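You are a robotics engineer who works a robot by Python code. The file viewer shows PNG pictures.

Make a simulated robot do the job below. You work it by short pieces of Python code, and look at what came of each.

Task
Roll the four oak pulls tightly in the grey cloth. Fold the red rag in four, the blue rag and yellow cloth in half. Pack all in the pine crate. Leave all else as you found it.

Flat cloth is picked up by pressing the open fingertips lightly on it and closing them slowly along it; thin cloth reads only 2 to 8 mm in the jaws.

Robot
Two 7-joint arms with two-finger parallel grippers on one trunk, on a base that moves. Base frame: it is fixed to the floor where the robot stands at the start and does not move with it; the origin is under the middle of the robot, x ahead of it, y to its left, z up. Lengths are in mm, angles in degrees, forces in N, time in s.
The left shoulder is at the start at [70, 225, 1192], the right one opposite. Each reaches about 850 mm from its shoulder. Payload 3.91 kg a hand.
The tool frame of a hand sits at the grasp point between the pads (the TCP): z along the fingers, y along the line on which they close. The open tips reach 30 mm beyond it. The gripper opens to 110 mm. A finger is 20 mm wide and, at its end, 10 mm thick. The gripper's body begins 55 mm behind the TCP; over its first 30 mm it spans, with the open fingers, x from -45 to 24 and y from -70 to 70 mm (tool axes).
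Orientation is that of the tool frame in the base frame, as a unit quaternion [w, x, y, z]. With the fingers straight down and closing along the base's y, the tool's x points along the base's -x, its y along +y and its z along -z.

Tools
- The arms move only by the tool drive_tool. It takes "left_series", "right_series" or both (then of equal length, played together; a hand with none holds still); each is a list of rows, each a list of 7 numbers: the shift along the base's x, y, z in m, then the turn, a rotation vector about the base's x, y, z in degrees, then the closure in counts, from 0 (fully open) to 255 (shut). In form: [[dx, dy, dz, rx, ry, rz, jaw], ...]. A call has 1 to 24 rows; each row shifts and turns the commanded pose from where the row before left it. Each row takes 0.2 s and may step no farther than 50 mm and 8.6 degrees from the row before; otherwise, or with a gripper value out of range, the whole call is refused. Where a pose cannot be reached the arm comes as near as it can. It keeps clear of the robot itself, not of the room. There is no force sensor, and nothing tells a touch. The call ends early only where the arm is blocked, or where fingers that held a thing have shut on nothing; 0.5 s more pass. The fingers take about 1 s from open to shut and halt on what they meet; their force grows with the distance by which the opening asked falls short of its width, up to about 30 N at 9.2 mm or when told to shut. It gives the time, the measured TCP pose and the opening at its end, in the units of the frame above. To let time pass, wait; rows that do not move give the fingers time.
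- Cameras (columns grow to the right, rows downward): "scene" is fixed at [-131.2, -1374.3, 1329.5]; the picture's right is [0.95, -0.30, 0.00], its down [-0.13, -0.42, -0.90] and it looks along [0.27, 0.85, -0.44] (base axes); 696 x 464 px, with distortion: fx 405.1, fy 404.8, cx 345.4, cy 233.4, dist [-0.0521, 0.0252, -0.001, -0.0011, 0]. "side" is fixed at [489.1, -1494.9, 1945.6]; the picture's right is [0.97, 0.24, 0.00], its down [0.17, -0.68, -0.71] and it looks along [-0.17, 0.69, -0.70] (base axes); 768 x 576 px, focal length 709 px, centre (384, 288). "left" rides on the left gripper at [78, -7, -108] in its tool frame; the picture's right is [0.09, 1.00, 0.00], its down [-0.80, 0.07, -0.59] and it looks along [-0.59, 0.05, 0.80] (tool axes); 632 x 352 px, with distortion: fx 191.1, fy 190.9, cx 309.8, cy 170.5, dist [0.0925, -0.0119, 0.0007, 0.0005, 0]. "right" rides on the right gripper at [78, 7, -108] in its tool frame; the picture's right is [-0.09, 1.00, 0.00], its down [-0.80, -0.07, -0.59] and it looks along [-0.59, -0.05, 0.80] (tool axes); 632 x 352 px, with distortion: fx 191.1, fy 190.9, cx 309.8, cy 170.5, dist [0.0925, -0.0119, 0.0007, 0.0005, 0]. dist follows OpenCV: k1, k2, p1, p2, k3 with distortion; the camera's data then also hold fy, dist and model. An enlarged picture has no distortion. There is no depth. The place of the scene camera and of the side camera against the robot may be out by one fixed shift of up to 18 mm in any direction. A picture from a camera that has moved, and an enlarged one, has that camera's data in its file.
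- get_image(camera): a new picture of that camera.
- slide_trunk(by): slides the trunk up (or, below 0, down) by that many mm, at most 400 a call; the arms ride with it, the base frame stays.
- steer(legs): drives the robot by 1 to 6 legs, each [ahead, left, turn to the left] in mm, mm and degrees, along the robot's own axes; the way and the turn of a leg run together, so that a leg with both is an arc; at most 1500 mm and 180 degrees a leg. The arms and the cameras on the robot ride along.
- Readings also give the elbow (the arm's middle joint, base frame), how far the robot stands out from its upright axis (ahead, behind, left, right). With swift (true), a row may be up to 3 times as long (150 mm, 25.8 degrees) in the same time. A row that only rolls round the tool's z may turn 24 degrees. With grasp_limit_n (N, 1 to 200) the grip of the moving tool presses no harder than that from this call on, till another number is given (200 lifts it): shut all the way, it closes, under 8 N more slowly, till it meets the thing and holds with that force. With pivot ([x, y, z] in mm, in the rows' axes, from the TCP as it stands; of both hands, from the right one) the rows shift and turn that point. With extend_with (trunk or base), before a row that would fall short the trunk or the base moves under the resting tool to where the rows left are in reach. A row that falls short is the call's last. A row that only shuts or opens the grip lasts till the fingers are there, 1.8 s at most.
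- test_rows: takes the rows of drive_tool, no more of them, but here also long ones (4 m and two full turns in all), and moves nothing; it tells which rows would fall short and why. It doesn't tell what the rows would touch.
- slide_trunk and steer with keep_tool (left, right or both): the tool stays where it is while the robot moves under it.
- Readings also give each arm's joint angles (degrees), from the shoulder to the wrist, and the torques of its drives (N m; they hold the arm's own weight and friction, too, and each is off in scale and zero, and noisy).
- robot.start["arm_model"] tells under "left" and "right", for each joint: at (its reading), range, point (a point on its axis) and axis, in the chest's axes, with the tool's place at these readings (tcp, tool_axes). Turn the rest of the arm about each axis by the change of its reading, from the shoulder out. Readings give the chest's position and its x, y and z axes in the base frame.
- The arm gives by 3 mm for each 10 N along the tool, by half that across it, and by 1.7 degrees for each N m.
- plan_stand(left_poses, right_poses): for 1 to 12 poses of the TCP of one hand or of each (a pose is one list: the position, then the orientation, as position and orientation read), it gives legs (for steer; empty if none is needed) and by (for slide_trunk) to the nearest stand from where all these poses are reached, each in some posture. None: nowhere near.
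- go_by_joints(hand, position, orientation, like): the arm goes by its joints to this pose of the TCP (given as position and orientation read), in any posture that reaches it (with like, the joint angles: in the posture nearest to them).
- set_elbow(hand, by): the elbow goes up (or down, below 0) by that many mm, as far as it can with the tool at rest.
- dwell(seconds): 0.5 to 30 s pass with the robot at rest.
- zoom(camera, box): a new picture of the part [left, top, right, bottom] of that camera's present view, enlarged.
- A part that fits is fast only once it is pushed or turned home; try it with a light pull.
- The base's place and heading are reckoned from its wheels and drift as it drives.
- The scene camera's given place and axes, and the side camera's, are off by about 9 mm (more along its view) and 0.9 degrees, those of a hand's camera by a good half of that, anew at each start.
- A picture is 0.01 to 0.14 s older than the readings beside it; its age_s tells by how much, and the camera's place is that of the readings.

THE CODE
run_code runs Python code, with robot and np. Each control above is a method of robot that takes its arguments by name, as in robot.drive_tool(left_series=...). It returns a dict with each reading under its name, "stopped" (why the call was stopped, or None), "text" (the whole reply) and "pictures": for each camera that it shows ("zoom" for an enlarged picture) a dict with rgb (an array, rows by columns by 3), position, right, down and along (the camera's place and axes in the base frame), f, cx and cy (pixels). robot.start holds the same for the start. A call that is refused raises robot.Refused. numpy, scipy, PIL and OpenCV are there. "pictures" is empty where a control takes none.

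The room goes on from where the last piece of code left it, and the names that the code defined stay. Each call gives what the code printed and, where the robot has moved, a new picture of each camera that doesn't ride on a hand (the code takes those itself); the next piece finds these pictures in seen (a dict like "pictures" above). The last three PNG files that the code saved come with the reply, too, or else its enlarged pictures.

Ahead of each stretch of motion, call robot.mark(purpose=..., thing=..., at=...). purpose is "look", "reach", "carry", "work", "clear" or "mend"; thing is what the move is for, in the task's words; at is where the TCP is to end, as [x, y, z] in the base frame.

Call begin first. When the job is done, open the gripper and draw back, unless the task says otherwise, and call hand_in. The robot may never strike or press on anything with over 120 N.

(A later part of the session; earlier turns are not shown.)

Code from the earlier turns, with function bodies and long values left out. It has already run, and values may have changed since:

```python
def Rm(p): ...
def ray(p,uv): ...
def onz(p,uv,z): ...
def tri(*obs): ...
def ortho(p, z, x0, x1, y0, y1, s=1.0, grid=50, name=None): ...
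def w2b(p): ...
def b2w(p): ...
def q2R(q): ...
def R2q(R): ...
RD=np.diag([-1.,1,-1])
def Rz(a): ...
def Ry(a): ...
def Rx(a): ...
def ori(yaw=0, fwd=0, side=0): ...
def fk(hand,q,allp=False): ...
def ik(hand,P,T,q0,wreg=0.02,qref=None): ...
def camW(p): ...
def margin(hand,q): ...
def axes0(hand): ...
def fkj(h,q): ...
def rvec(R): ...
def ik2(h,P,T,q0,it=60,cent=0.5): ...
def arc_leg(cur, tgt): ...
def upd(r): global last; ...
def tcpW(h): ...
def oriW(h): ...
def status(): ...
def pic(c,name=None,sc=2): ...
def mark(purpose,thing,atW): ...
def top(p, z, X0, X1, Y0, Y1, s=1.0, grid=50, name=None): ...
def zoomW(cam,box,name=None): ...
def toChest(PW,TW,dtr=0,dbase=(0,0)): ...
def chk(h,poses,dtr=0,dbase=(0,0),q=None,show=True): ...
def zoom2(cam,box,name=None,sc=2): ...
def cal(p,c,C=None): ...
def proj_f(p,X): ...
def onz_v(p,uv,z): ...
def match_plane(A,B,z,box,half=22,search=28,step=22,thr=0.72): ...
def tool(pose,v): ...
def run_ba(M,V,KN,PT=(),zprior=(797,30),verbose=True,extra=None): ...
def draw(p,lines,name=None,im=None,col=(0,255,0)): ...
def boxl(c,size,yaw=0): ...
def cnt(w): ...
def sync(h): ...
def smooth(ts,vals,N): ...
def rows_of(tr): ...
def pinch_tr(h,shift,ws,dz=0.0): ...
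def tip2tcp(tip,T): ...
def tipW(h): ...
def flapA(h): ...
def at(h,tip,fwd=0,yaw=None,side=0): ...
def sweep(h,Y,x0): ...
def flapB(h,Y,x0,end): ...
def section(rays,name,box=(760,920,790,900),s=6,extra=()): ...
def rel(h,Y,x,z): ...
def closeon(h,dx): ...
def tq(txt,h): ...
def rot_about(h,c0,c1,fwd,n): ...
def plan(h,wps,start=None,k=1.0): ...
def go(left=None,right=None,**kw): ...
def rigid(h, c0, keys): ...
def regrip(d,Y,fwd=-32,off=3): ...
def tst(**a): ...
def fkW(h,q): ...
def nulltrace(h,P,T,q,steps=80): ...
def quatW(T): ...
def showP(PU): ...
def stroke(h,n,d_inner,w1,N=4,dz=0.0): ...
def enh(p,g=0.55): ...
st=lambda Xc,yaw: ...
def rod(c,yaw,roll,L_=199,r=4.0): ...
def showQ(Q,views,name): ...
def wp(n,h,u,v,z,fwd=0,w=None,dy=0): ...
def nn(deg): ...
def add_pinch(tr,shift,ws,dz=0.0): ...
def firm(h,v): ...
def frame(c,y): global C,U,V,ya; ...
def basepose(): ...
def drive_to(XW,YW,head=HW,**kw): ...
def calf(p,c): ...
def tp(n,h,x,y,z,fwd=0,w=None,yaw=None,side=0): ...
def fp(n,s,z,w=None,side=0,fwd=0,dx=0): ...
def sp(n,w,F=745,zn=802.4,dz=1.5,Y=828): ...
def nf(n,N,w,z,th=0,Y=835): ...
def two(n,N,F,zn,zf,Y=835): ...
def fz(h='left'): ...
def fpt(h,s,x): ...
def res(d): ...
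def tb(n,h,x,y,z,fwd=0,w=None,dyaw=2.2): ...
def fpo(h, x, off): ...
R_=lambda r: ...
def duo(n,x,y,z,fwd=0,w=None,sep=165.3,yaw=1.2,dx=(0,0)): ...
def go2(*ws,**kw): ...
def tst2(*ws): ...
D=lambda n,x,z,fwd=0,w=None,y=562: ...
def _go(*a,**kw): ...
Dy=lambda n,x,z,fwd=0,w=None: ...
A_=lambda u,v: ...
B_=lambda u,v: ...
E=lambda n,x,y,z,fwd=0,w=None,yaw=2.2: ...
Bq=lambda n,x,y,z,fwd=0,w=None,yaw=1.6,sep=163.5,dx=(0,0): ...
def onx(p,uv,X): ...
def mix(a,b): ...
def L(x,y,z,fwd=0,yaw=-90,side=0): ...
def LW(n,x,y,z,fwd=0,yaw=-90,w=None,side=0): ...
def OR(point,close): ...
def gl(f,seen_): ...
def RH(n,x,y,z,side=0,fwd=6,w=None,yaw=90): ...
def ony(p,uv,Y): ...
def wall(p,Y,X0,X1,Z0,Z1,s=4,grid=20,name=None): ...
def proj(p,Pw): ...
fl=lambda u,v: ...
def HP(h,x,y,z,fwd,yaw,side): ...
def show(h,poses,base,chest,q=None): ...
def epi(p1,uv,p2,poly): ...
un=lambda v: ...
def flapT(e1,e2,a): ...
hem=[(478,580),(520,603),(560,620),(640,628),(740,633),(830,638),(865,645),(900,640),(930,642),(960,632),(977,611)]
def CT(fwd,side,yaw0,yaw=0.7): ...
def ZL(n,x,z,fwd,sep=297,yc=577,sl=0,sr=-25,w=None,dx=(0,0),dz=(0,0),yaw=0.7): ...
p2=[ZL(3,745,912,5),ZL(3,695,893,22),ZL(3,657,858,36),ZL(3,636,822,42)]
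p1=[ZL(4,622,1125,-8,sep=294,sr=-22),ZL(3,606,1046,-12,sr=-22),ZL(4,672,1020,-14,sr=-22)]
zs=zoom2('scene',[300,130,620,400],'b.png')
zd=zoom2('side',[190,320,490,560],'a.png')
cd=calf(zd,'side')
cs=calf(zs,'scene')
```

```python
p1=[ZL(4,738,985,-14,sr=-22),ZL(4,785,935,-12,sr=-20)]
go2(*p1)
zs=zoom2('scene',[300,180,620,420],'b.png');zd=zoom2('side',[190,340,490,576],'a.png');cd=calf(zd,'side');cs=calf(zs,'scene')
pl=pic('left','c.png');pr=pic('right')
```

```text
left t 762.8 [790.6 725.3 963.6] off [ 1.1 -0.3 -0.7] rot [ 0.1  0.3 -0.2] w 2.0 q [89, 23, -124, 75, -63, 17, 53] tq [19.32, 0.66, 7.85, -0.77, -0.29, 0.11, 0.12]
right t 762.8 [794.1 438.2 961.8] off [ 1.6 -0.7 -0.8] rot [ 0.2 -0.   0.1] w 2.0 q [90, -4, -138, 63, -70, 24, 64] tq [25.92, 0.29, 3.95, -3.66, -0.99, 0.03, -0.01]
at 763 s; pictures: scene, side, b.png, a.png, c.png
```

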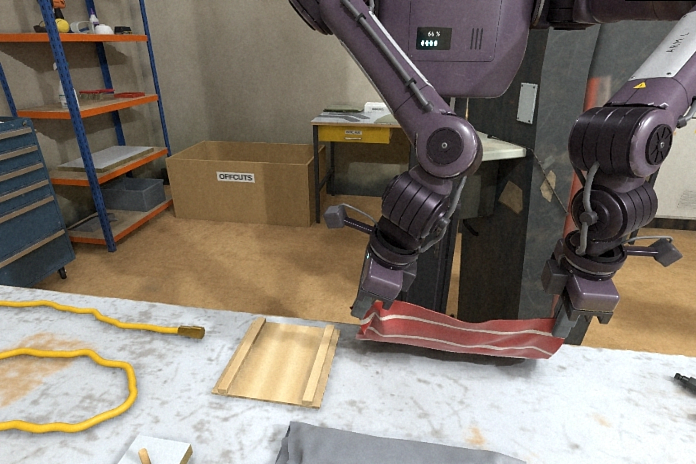

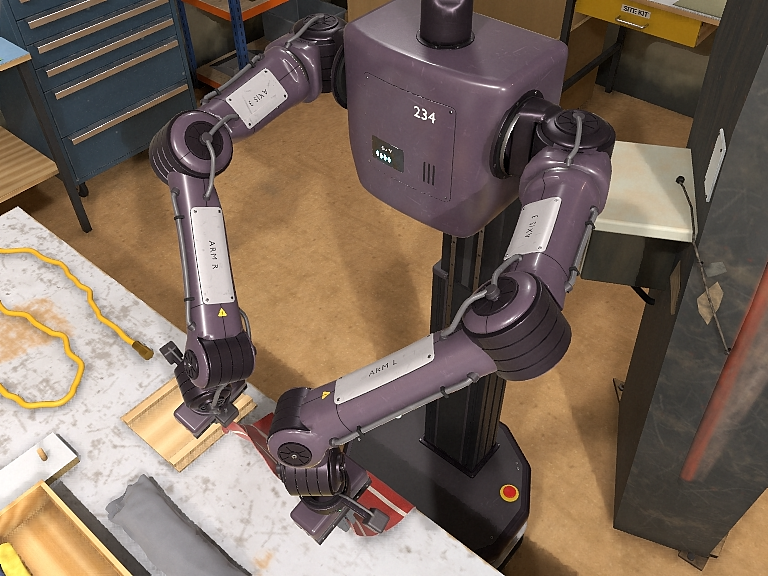

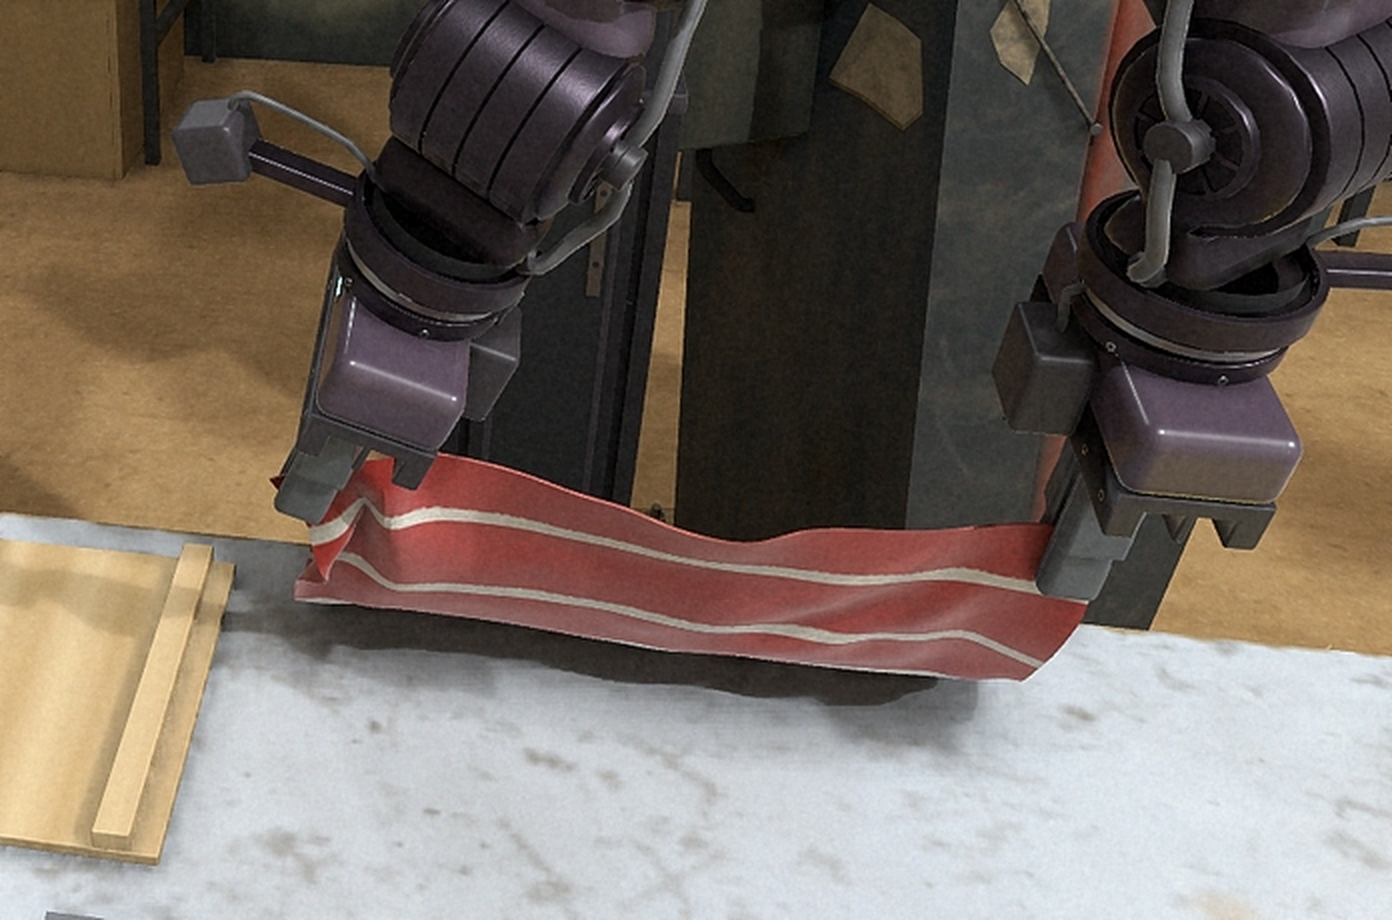

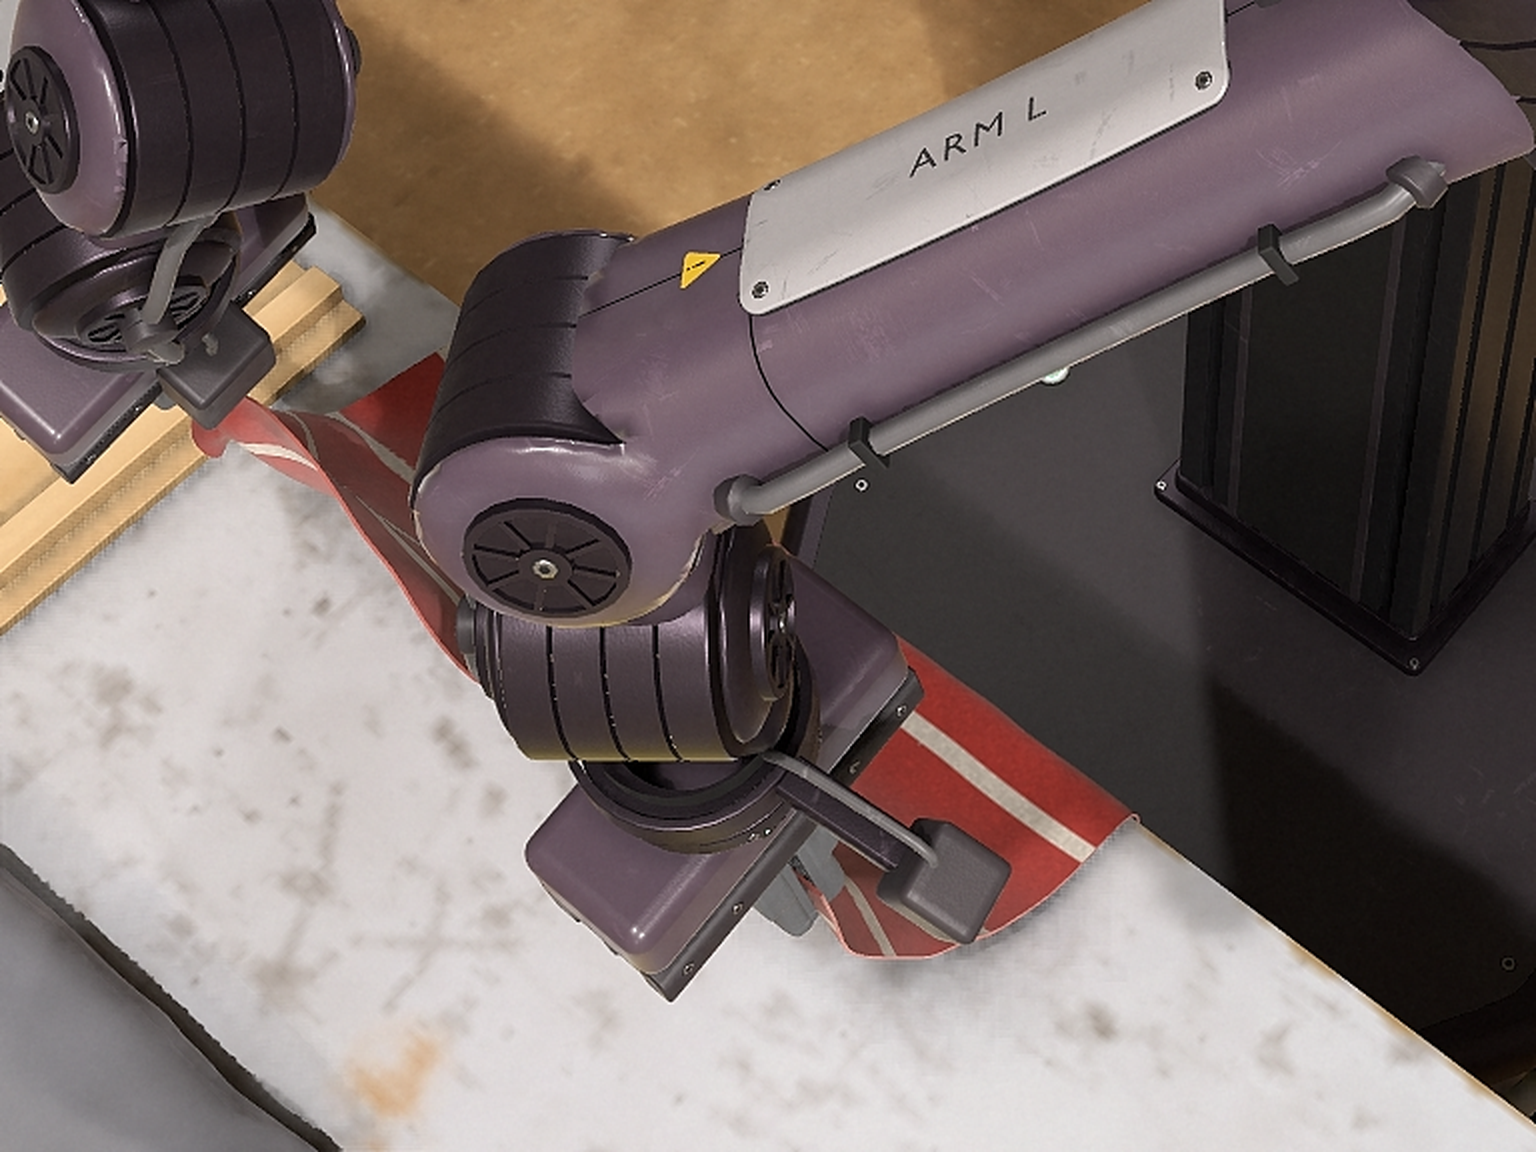

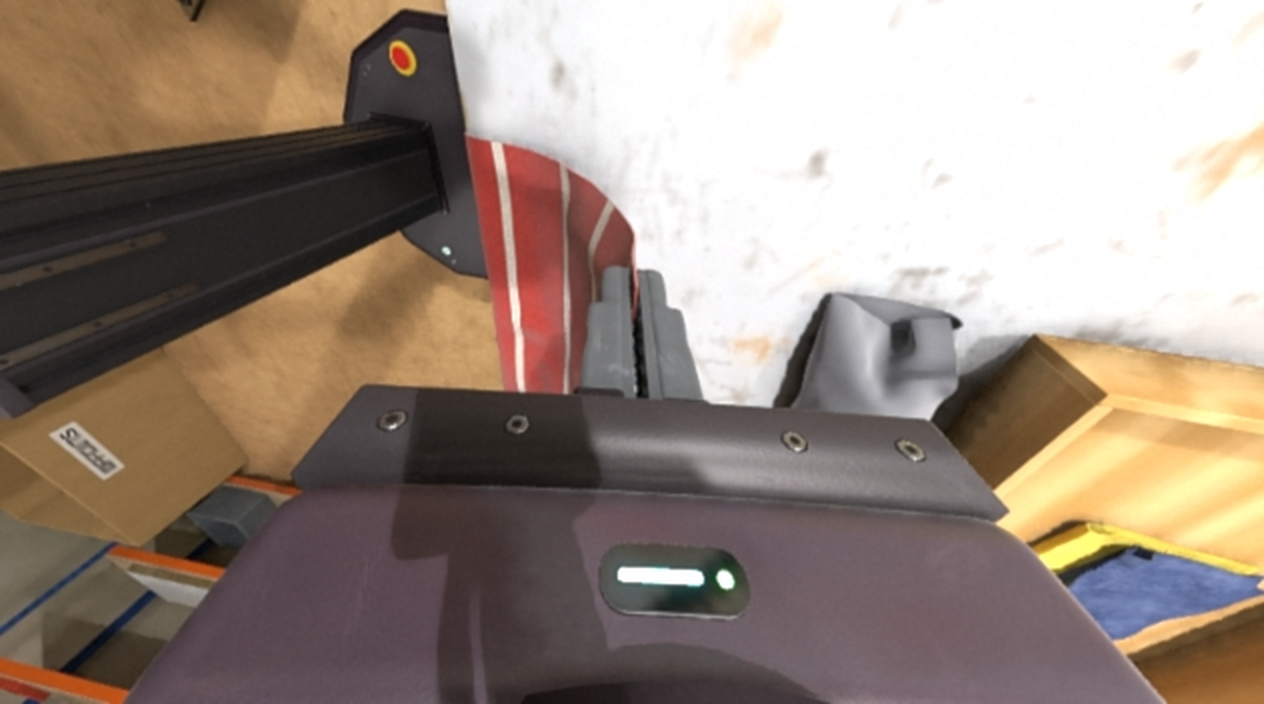

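```python
cl=cal(pl,'left')
print(tri((cd,(1090,855)),(cl,(495/2,142/2))))
print(tri((cd,(888,955)),(cl,(610/2,202/2))))
print(tri((cd,(1137,817)),(cl,(468/2,135/2))))
print(onz(cl,(562/2,165/2),803),onz(cl,(562/2,165/2),812))
print(tri((cd,(888,955)),(cs,(1040,667))))
zl=zoom2('left',[200,40,340,140],'a.png');pr=pic('right','b.png')
```

```text
(array([654.08097074, 736.36941461, 779.94220121]), [0.6350864559280276, 0.6350864559280569])
(array([761.27430775, 739.01737494, 873.10378101]), [0.5301487599541146, 0.530148759954066])
(array([625.24558203, 734.67202931, 764.96886487]), [0.98975785148336, 0.9897578514834768])
[711.95037021 734.49794143 803.        ] [714.96748829 736.75342087 812.        ]
(array([760.54831958, 738.86426259, 868.99398932]), [0.9165224324774954, 0.9165224324776473])
at 763 s; pictures: a.png, b.png
```

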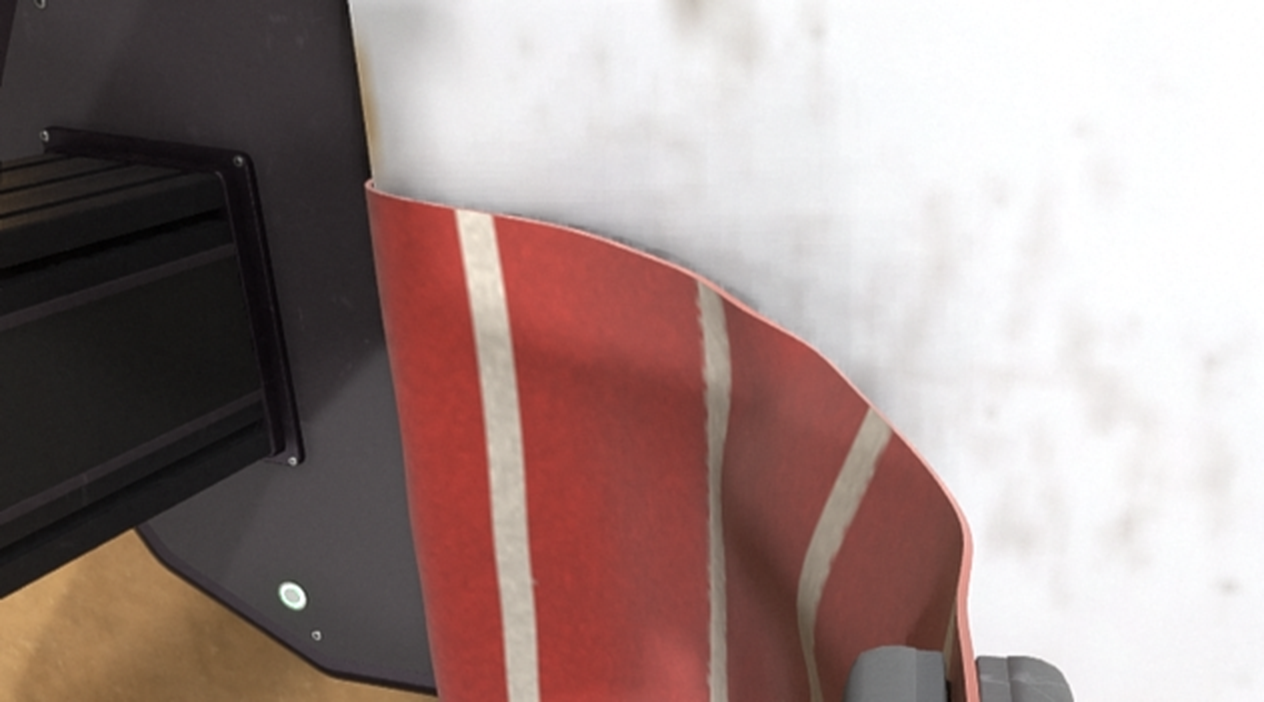

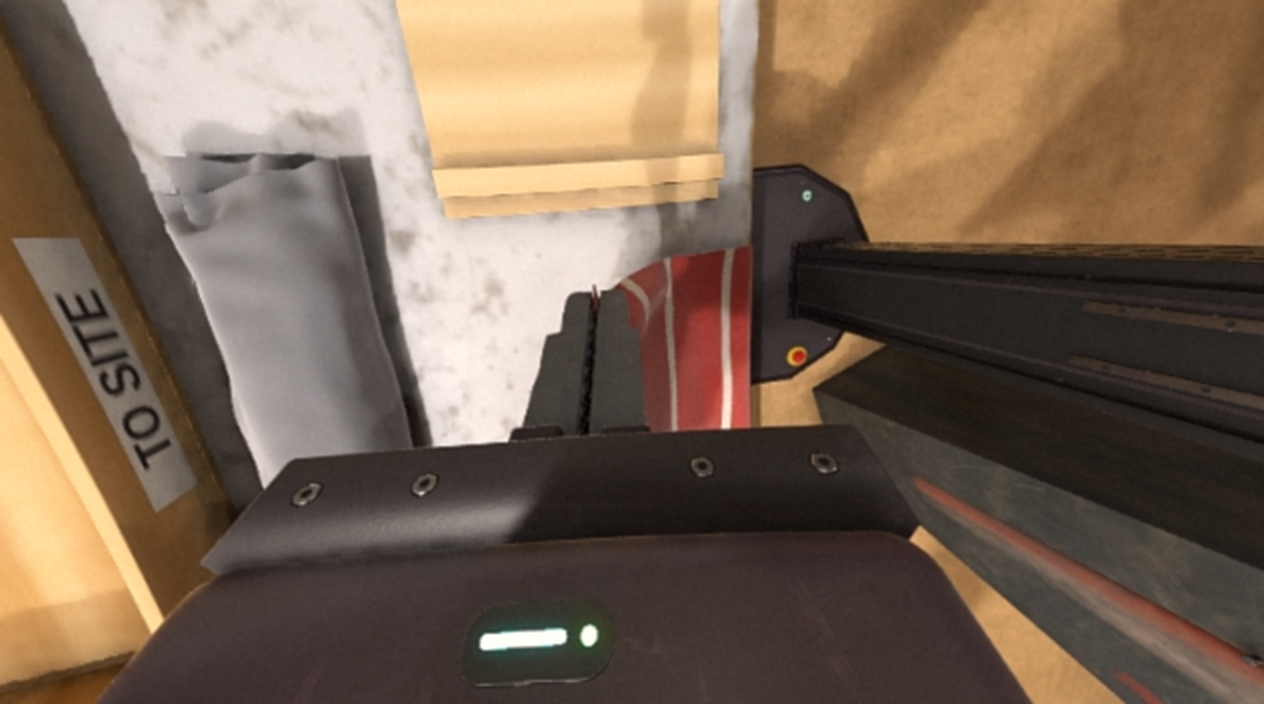

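```python
go2(ZL(5,832,930,-2,sr=-20))
pl=pic('left');pr=pic('right','b.png');zl=zoom2('left',[170,40,340,160],'c.png')
zd=zoom2('side',[190,340,490,576],'a.png');cd=calf(zd,'side')
```

```text
left t 764.9 [832.3 725.6 959.6] off [ 1.1  0.1 -0.4] rot [ 0.  0. -0.] w 2.0 q [89, 23, -124, 74, -57, 9, 53] tq [18.92, 0.01, 8.15, -0.95, -0.12, -0.09, 0.12]
right t 764.9 [835.6 438.6 957.1] off [ 0.9 -0.2 -1.1] rot [ 0.2  0.1 -0.1] w 2.0 q [87, -2, -133, 58, -70, 12, 63] tq [26.76, -0.01, 4.1, -3.72, -0.93, -0.25, 0.0]
at 767 s; pictures: scene, side, b.png, c.png, a.png
```

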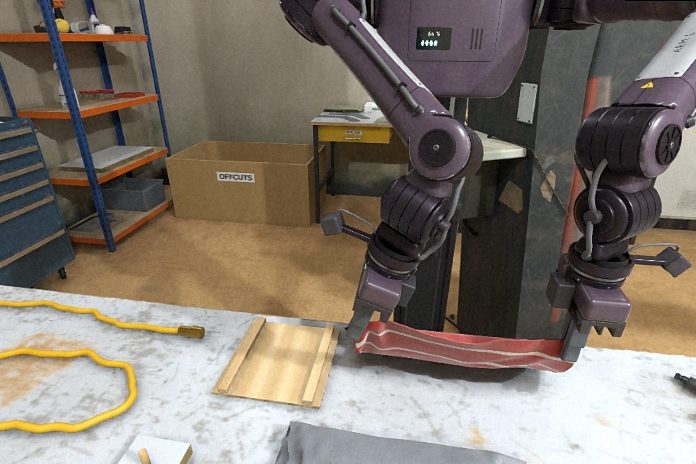

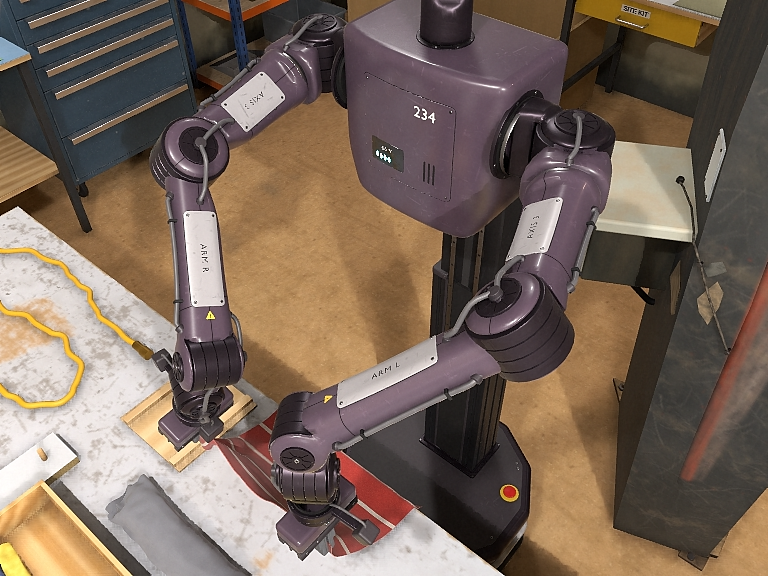

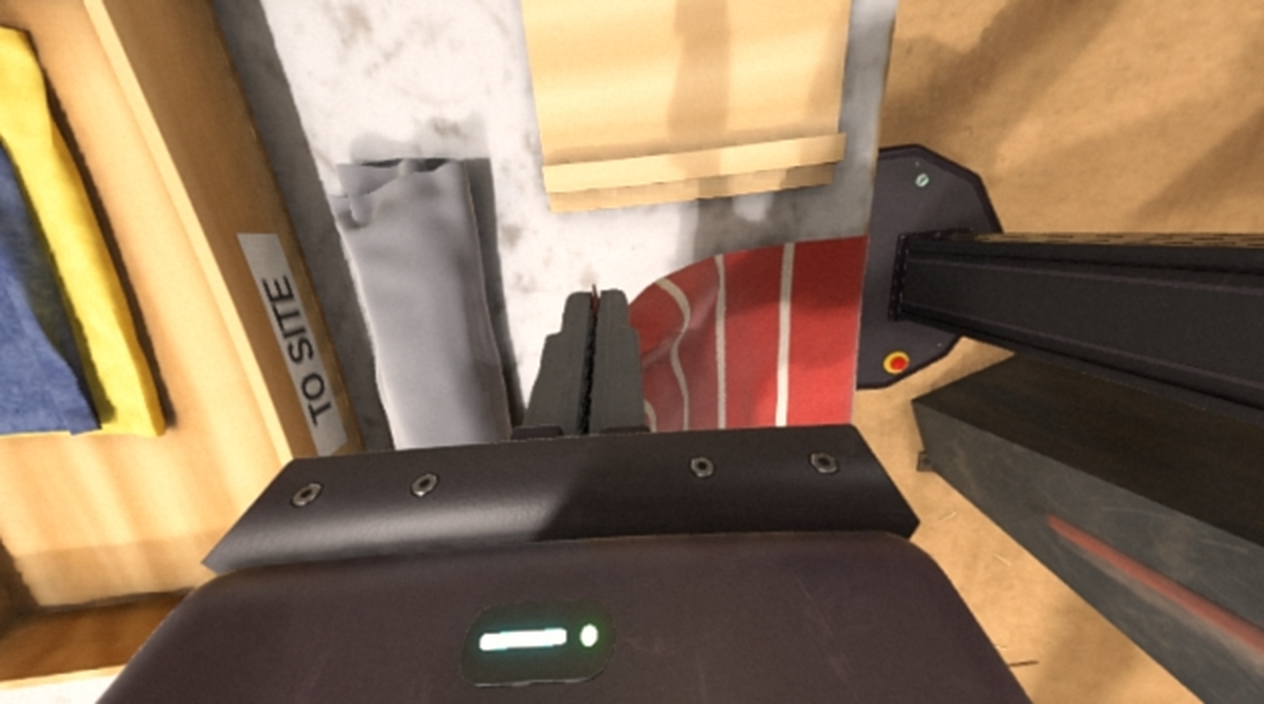

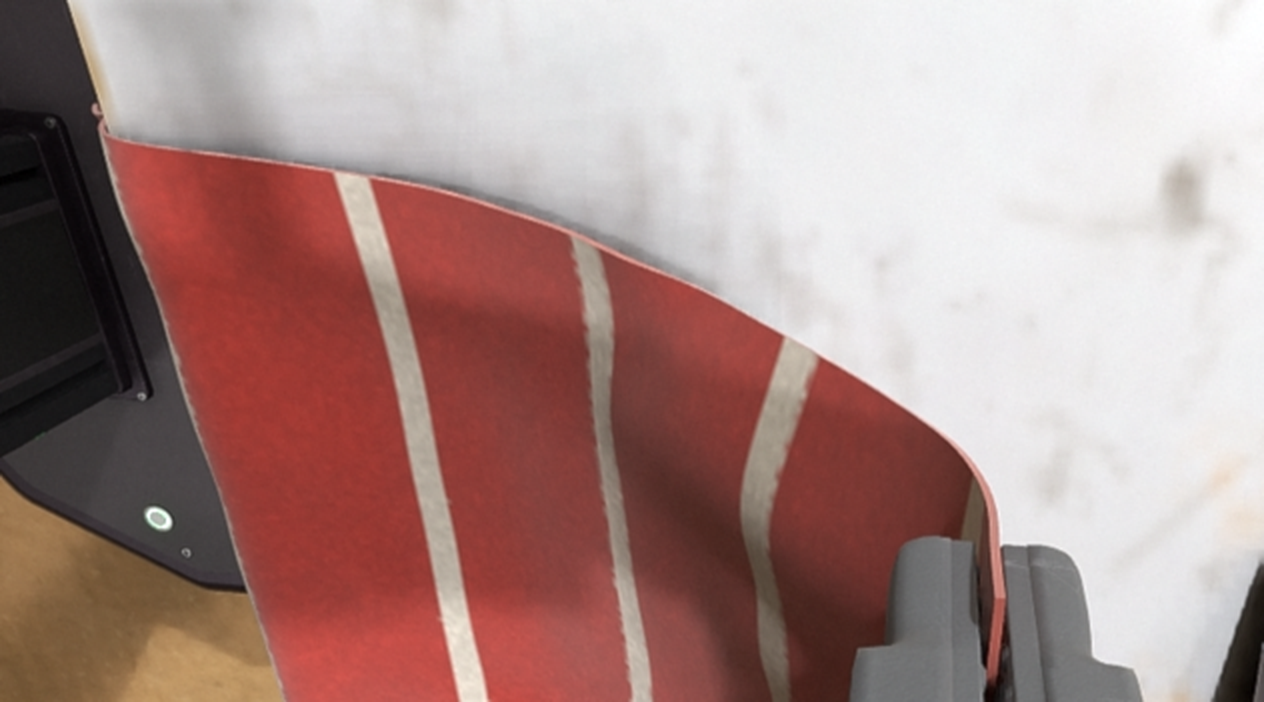

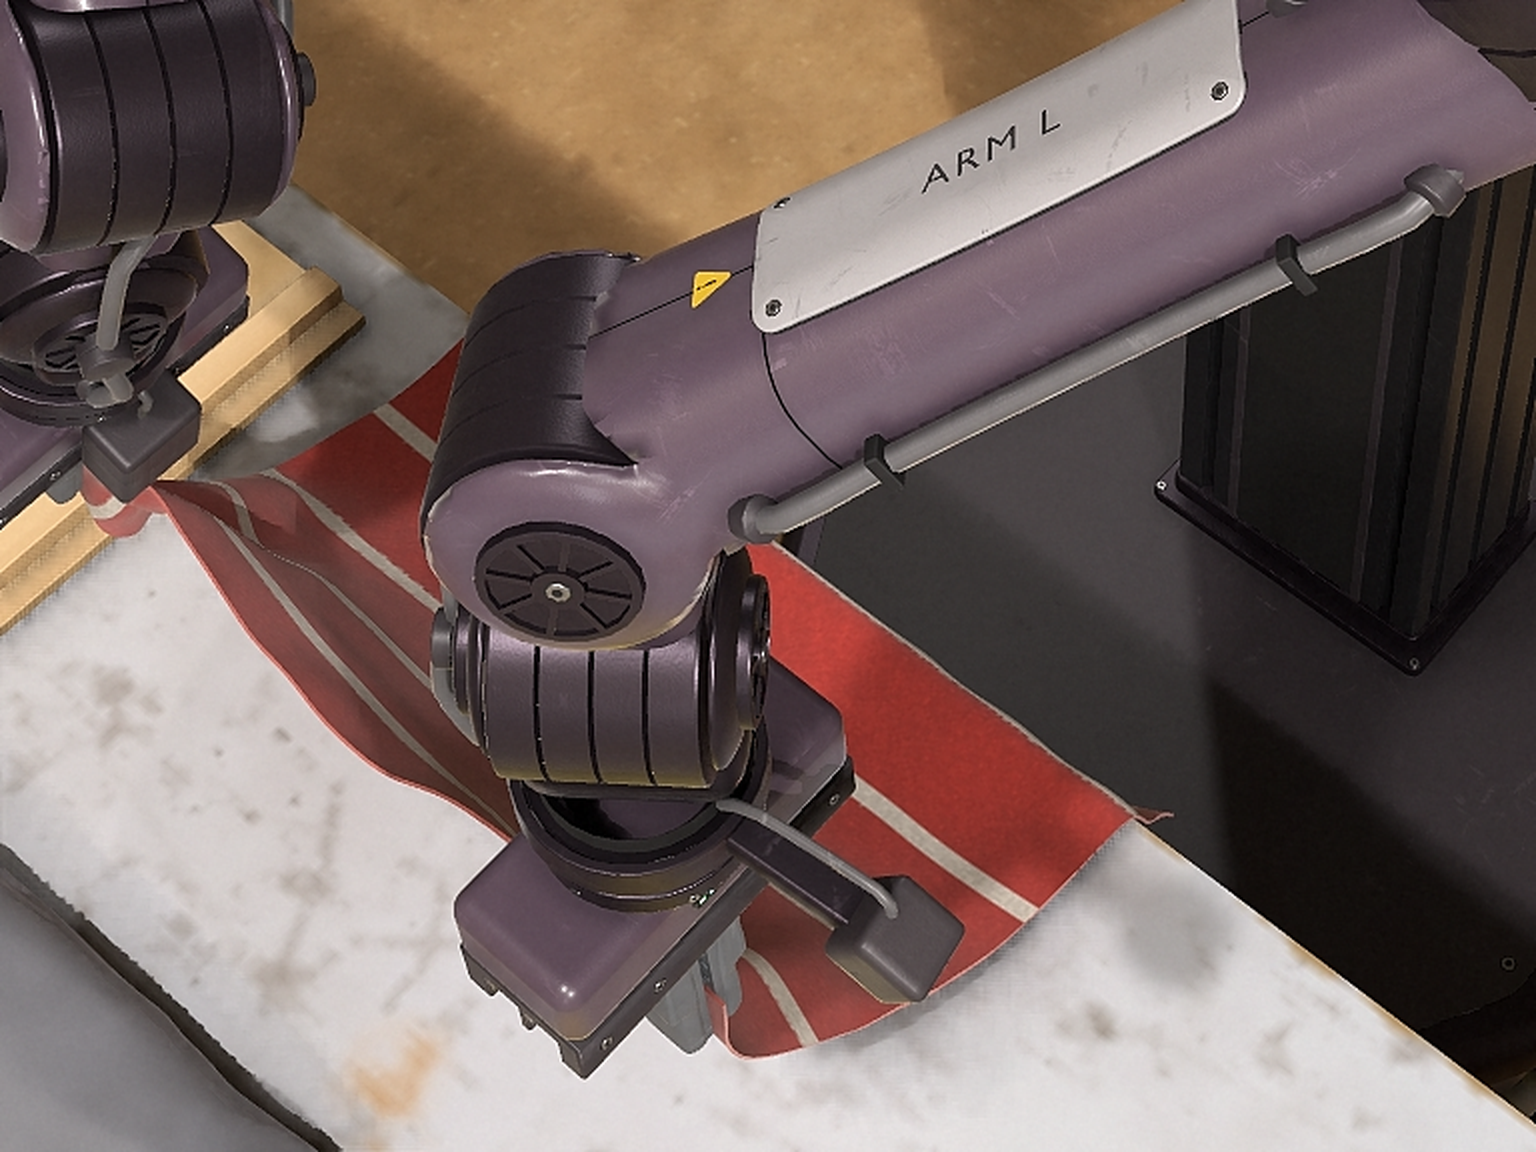

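```python
go2(ZL(2,840,929,-1,sr=-20),ZL(4,800,915,2,sr=-20))
pl=pic('left');pr=pic('right','b.png');zl=zoom2('left',[150,40,340,160],'c.png')
zd=zoom2('side',[190,340,490,576],'a.png');cd=calf(zd,'side')
```

```text
left t 768.3 [797.2 725.  944.8] off [ 0.1 -0.4 -0.2] rot [ 0.1  0.1 -0.2] w 2.0 q [88, 29, -124, 85, -54, -1, 57] tq [18.13, -0.51, 8.27, -0.65, 0.0, -0.06, -0.01]
right t 768.3 [800.7 438.  942.7] off [-0.1 -0.8 -0.5] rot [ 0.2  0.3 -0.1] w 2.0 q [88, 2, -131, 71, -68, 2, 72] tq [25.22, -0.14, 5.15, -2.72, -0.92, -0.07, -0.1]
at 769 s; pictures: scene, side, b.png, c.png, a.png
```

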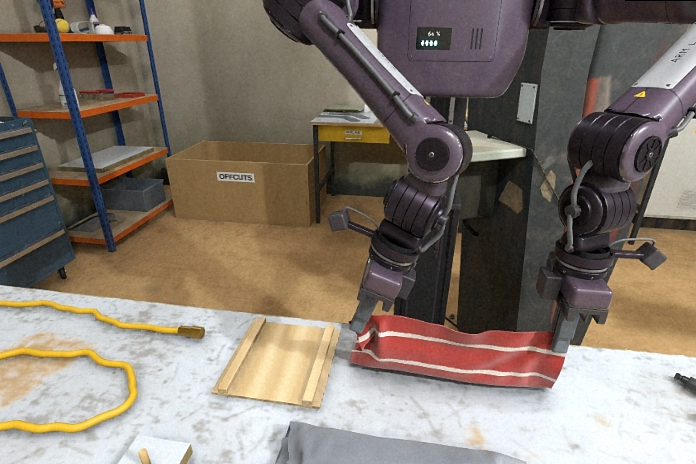

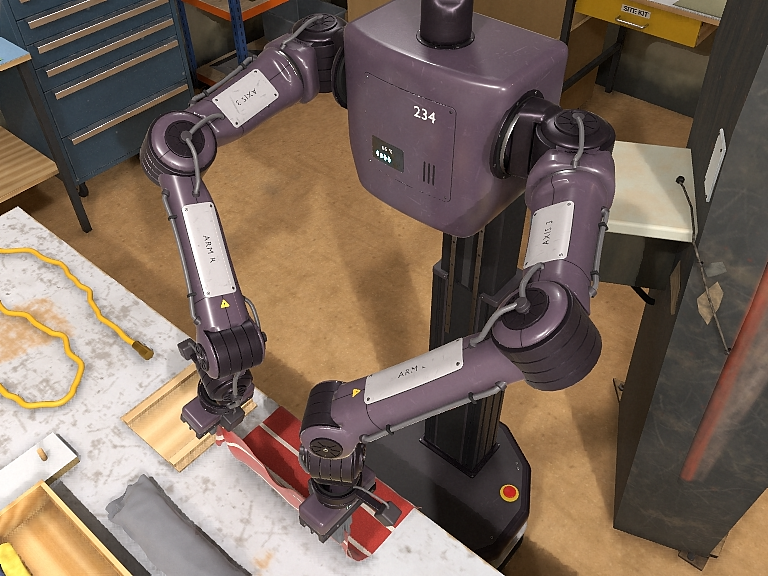

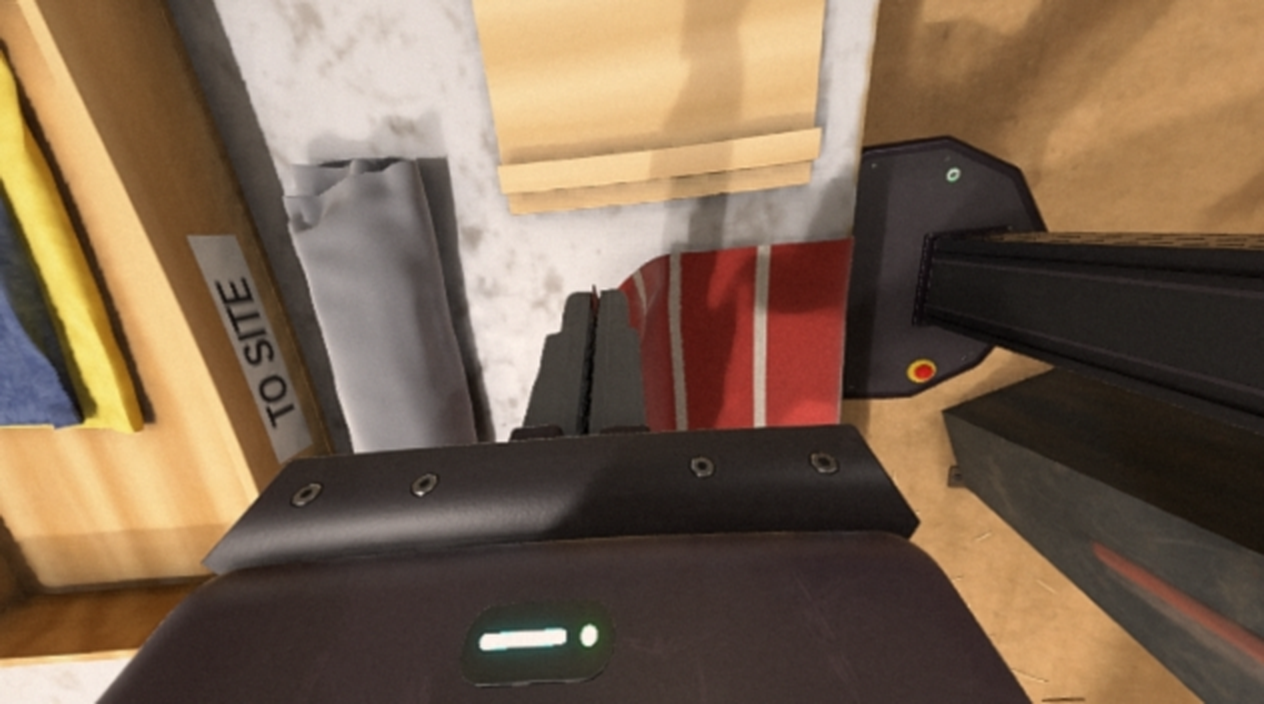

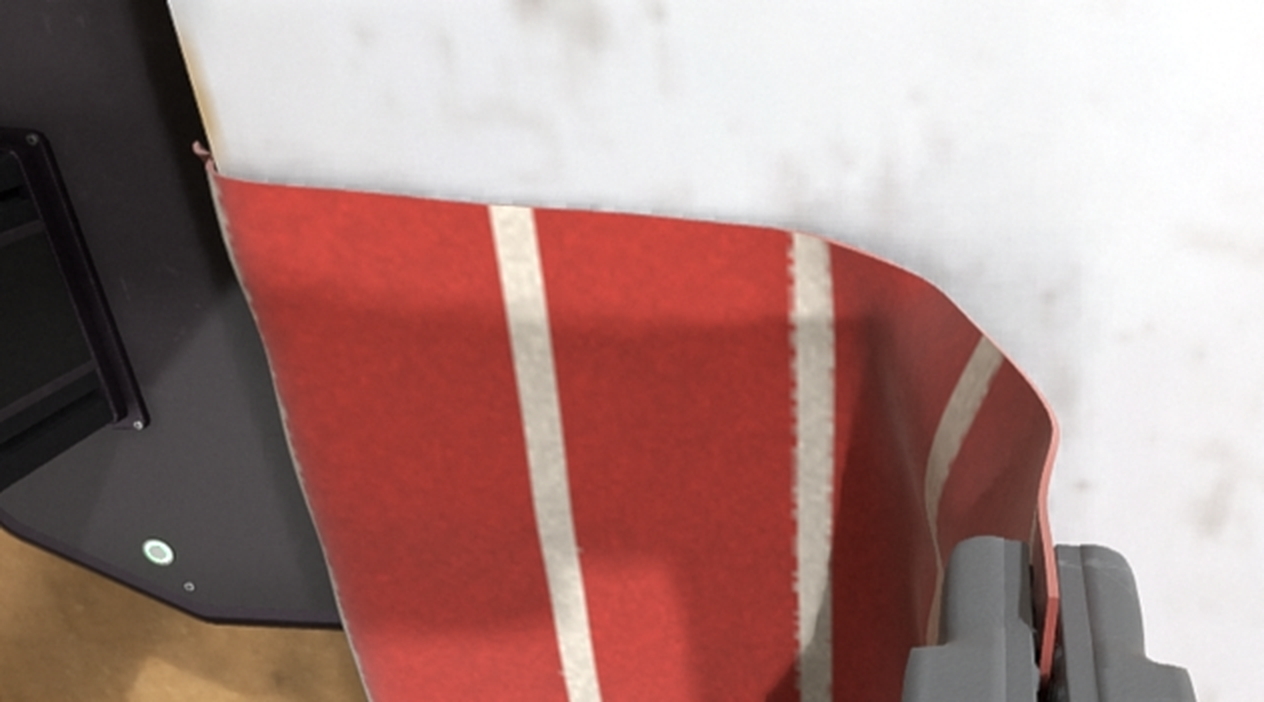

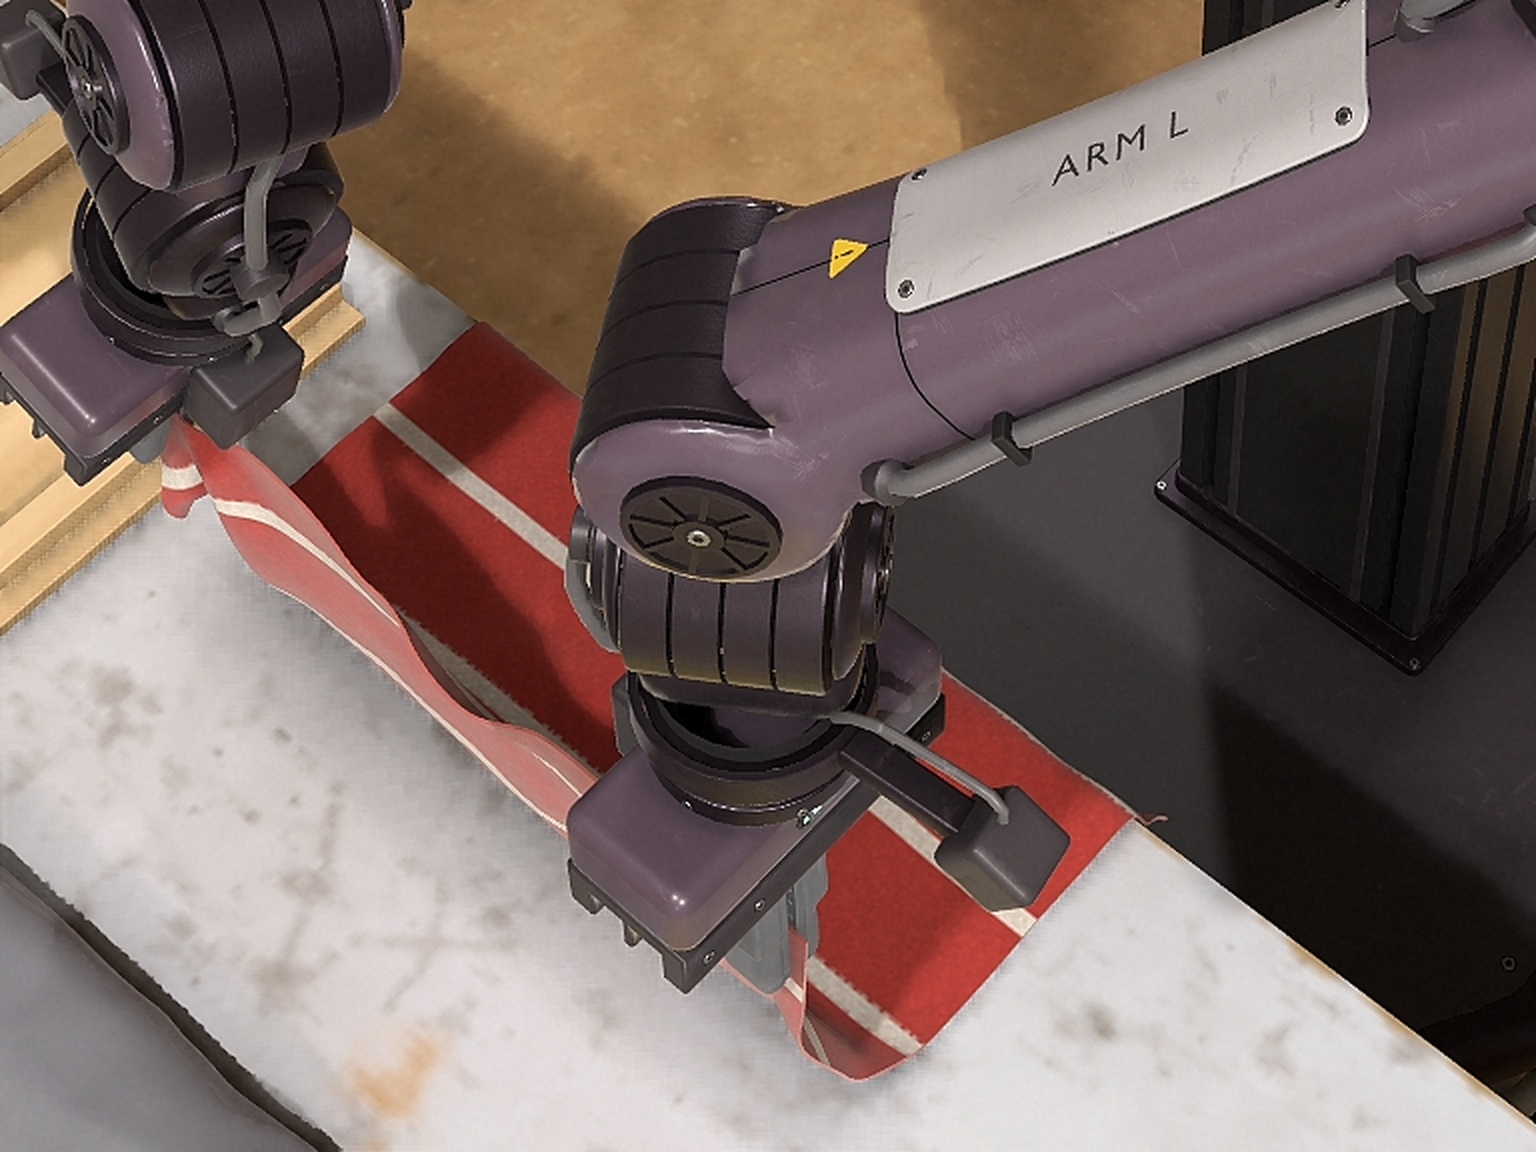

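```python
status()
zl=zoom2('left',[150,40,340,160]);czl=cal(zl,'left')
zd=zoom2('side',[190,340,490,576]);cd=calf(zd,'side')
print('hem corner L',tri((cd,(1166,818)),(czl,(198,146))))
for n,uv in dict(s4L=(1030,925),s3L=(915,1048),edgeL=(1135,818),s4R=(380,410),edgeR=(478,322)).items(): print(n,np.round(onz(cd,uv,801.5),1))
zr=zoom2('right',[380,90,470,160],'a.png')
z2=zoom2('side',[385,480,445,530],'b.png')
```

```text
t 768.3 stopped None baseW [303.7 545.5] head -114.3 chest z 1397.4
left [797.2 725.  944.8] z [ 0.033  0.001 -0.999] y [0.999 0.009 0.033] w 2.0 q [87.9, 28.8, -124.1, 85.4, -53.8, -1.0, 57.0]
right [800.7 438.  942.7] z [ 0.031 -0.339 -0.94 ] y [-1.    -0.01  -0.029] w 2.0 q [87.5, 2.1, -130.9, 71.1, -68.4, 2.1, 72.4]
hem corner L (array([604.24734929, 732.86729398, 730.6954128 ]), [0.39536628613644653, 0.3953662861366632])
s4L [696.7 744.7 801.5]
s3L [755.2 743.7 801.5]
edgeL [642.2 746.8 801.5]
s4R [701.1 416.1 801.5]
edgeR [647.7 414.5 801.5]
at 769 s; pictures: a.png, b.png
```

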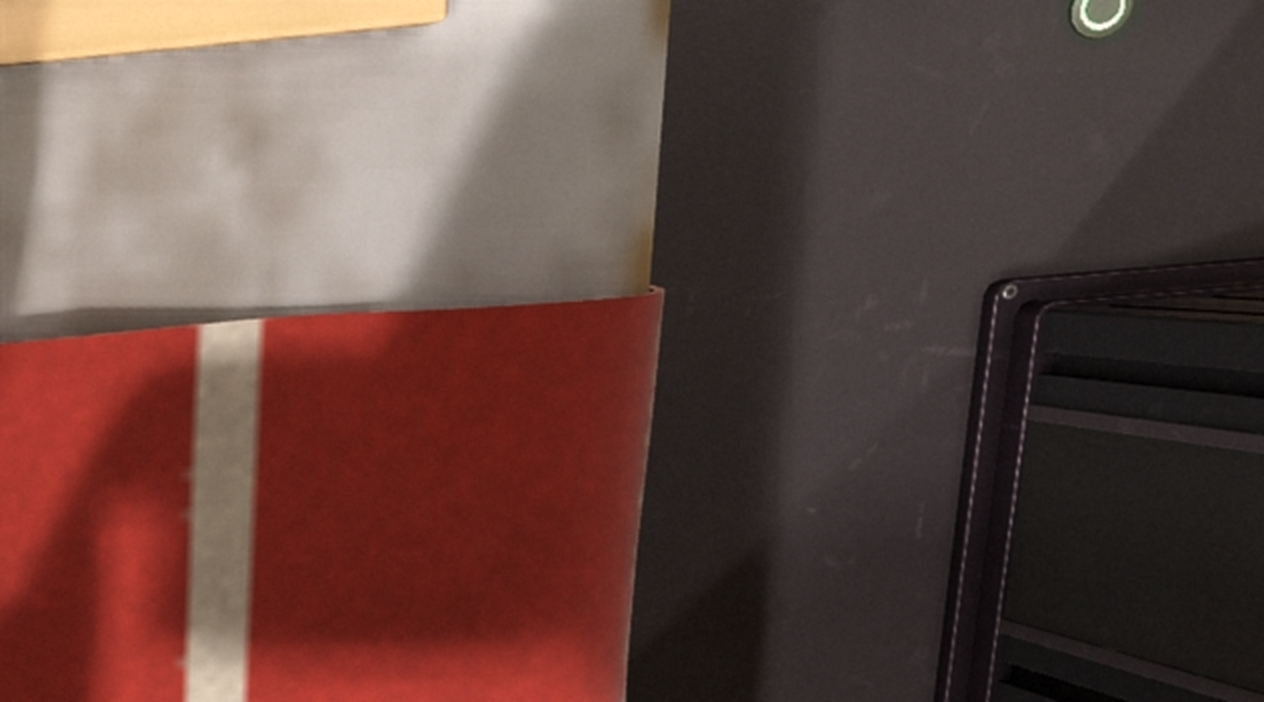

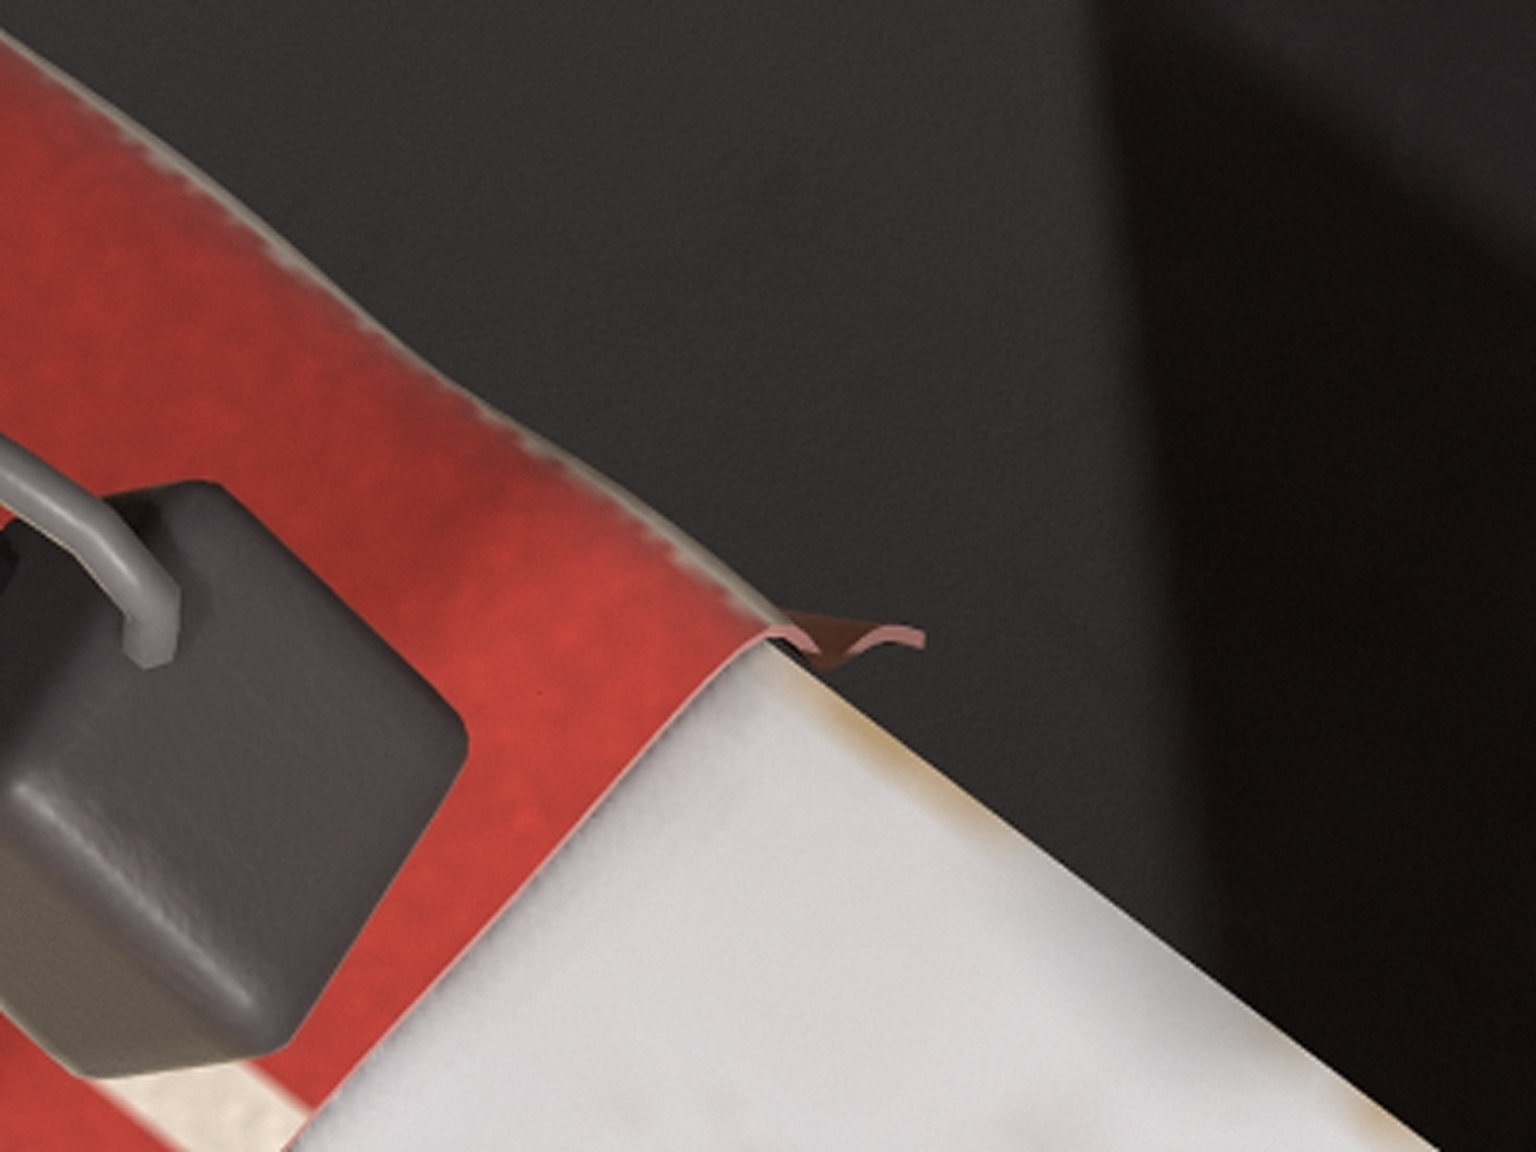

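```python
mark('work','red rag',(855,577,958))
go2(ZL(5,858,928,6,sr=-20))
zr=zoom2('right',[340,70,500,200],'a.png');zl=zoom2('left',[130,40,340,160],'c.png')
zd=zoom2('side',[190,340,490,576],'b.png');cd=calf(zd,'side')
```

```text
left t 769.9 [854.3 725.5 957.2] off [ 1.3  0.  -0.6] rot [ 0.3  0.1 -0.1] w 2.0 q [89, 25, -124, 76, -52, 1, 54] tq [19.96, 0.39, 8.23, -0.71, 0.18, -0.32, -0.03]
right t 769.9 [857.5 438.7 955. ] off [ 0.7 -0.  -1. ] rot [-0.1  0.2 -0.2] w 2.0 q [86, -1, -130, 59, -69, 2, 66] tq [26.73, 0.47, 4.49, -3.29, -0.6, -0.42, 0.04]
at 771 s; pictures: scene, side, a.png, c.png, b.png
```

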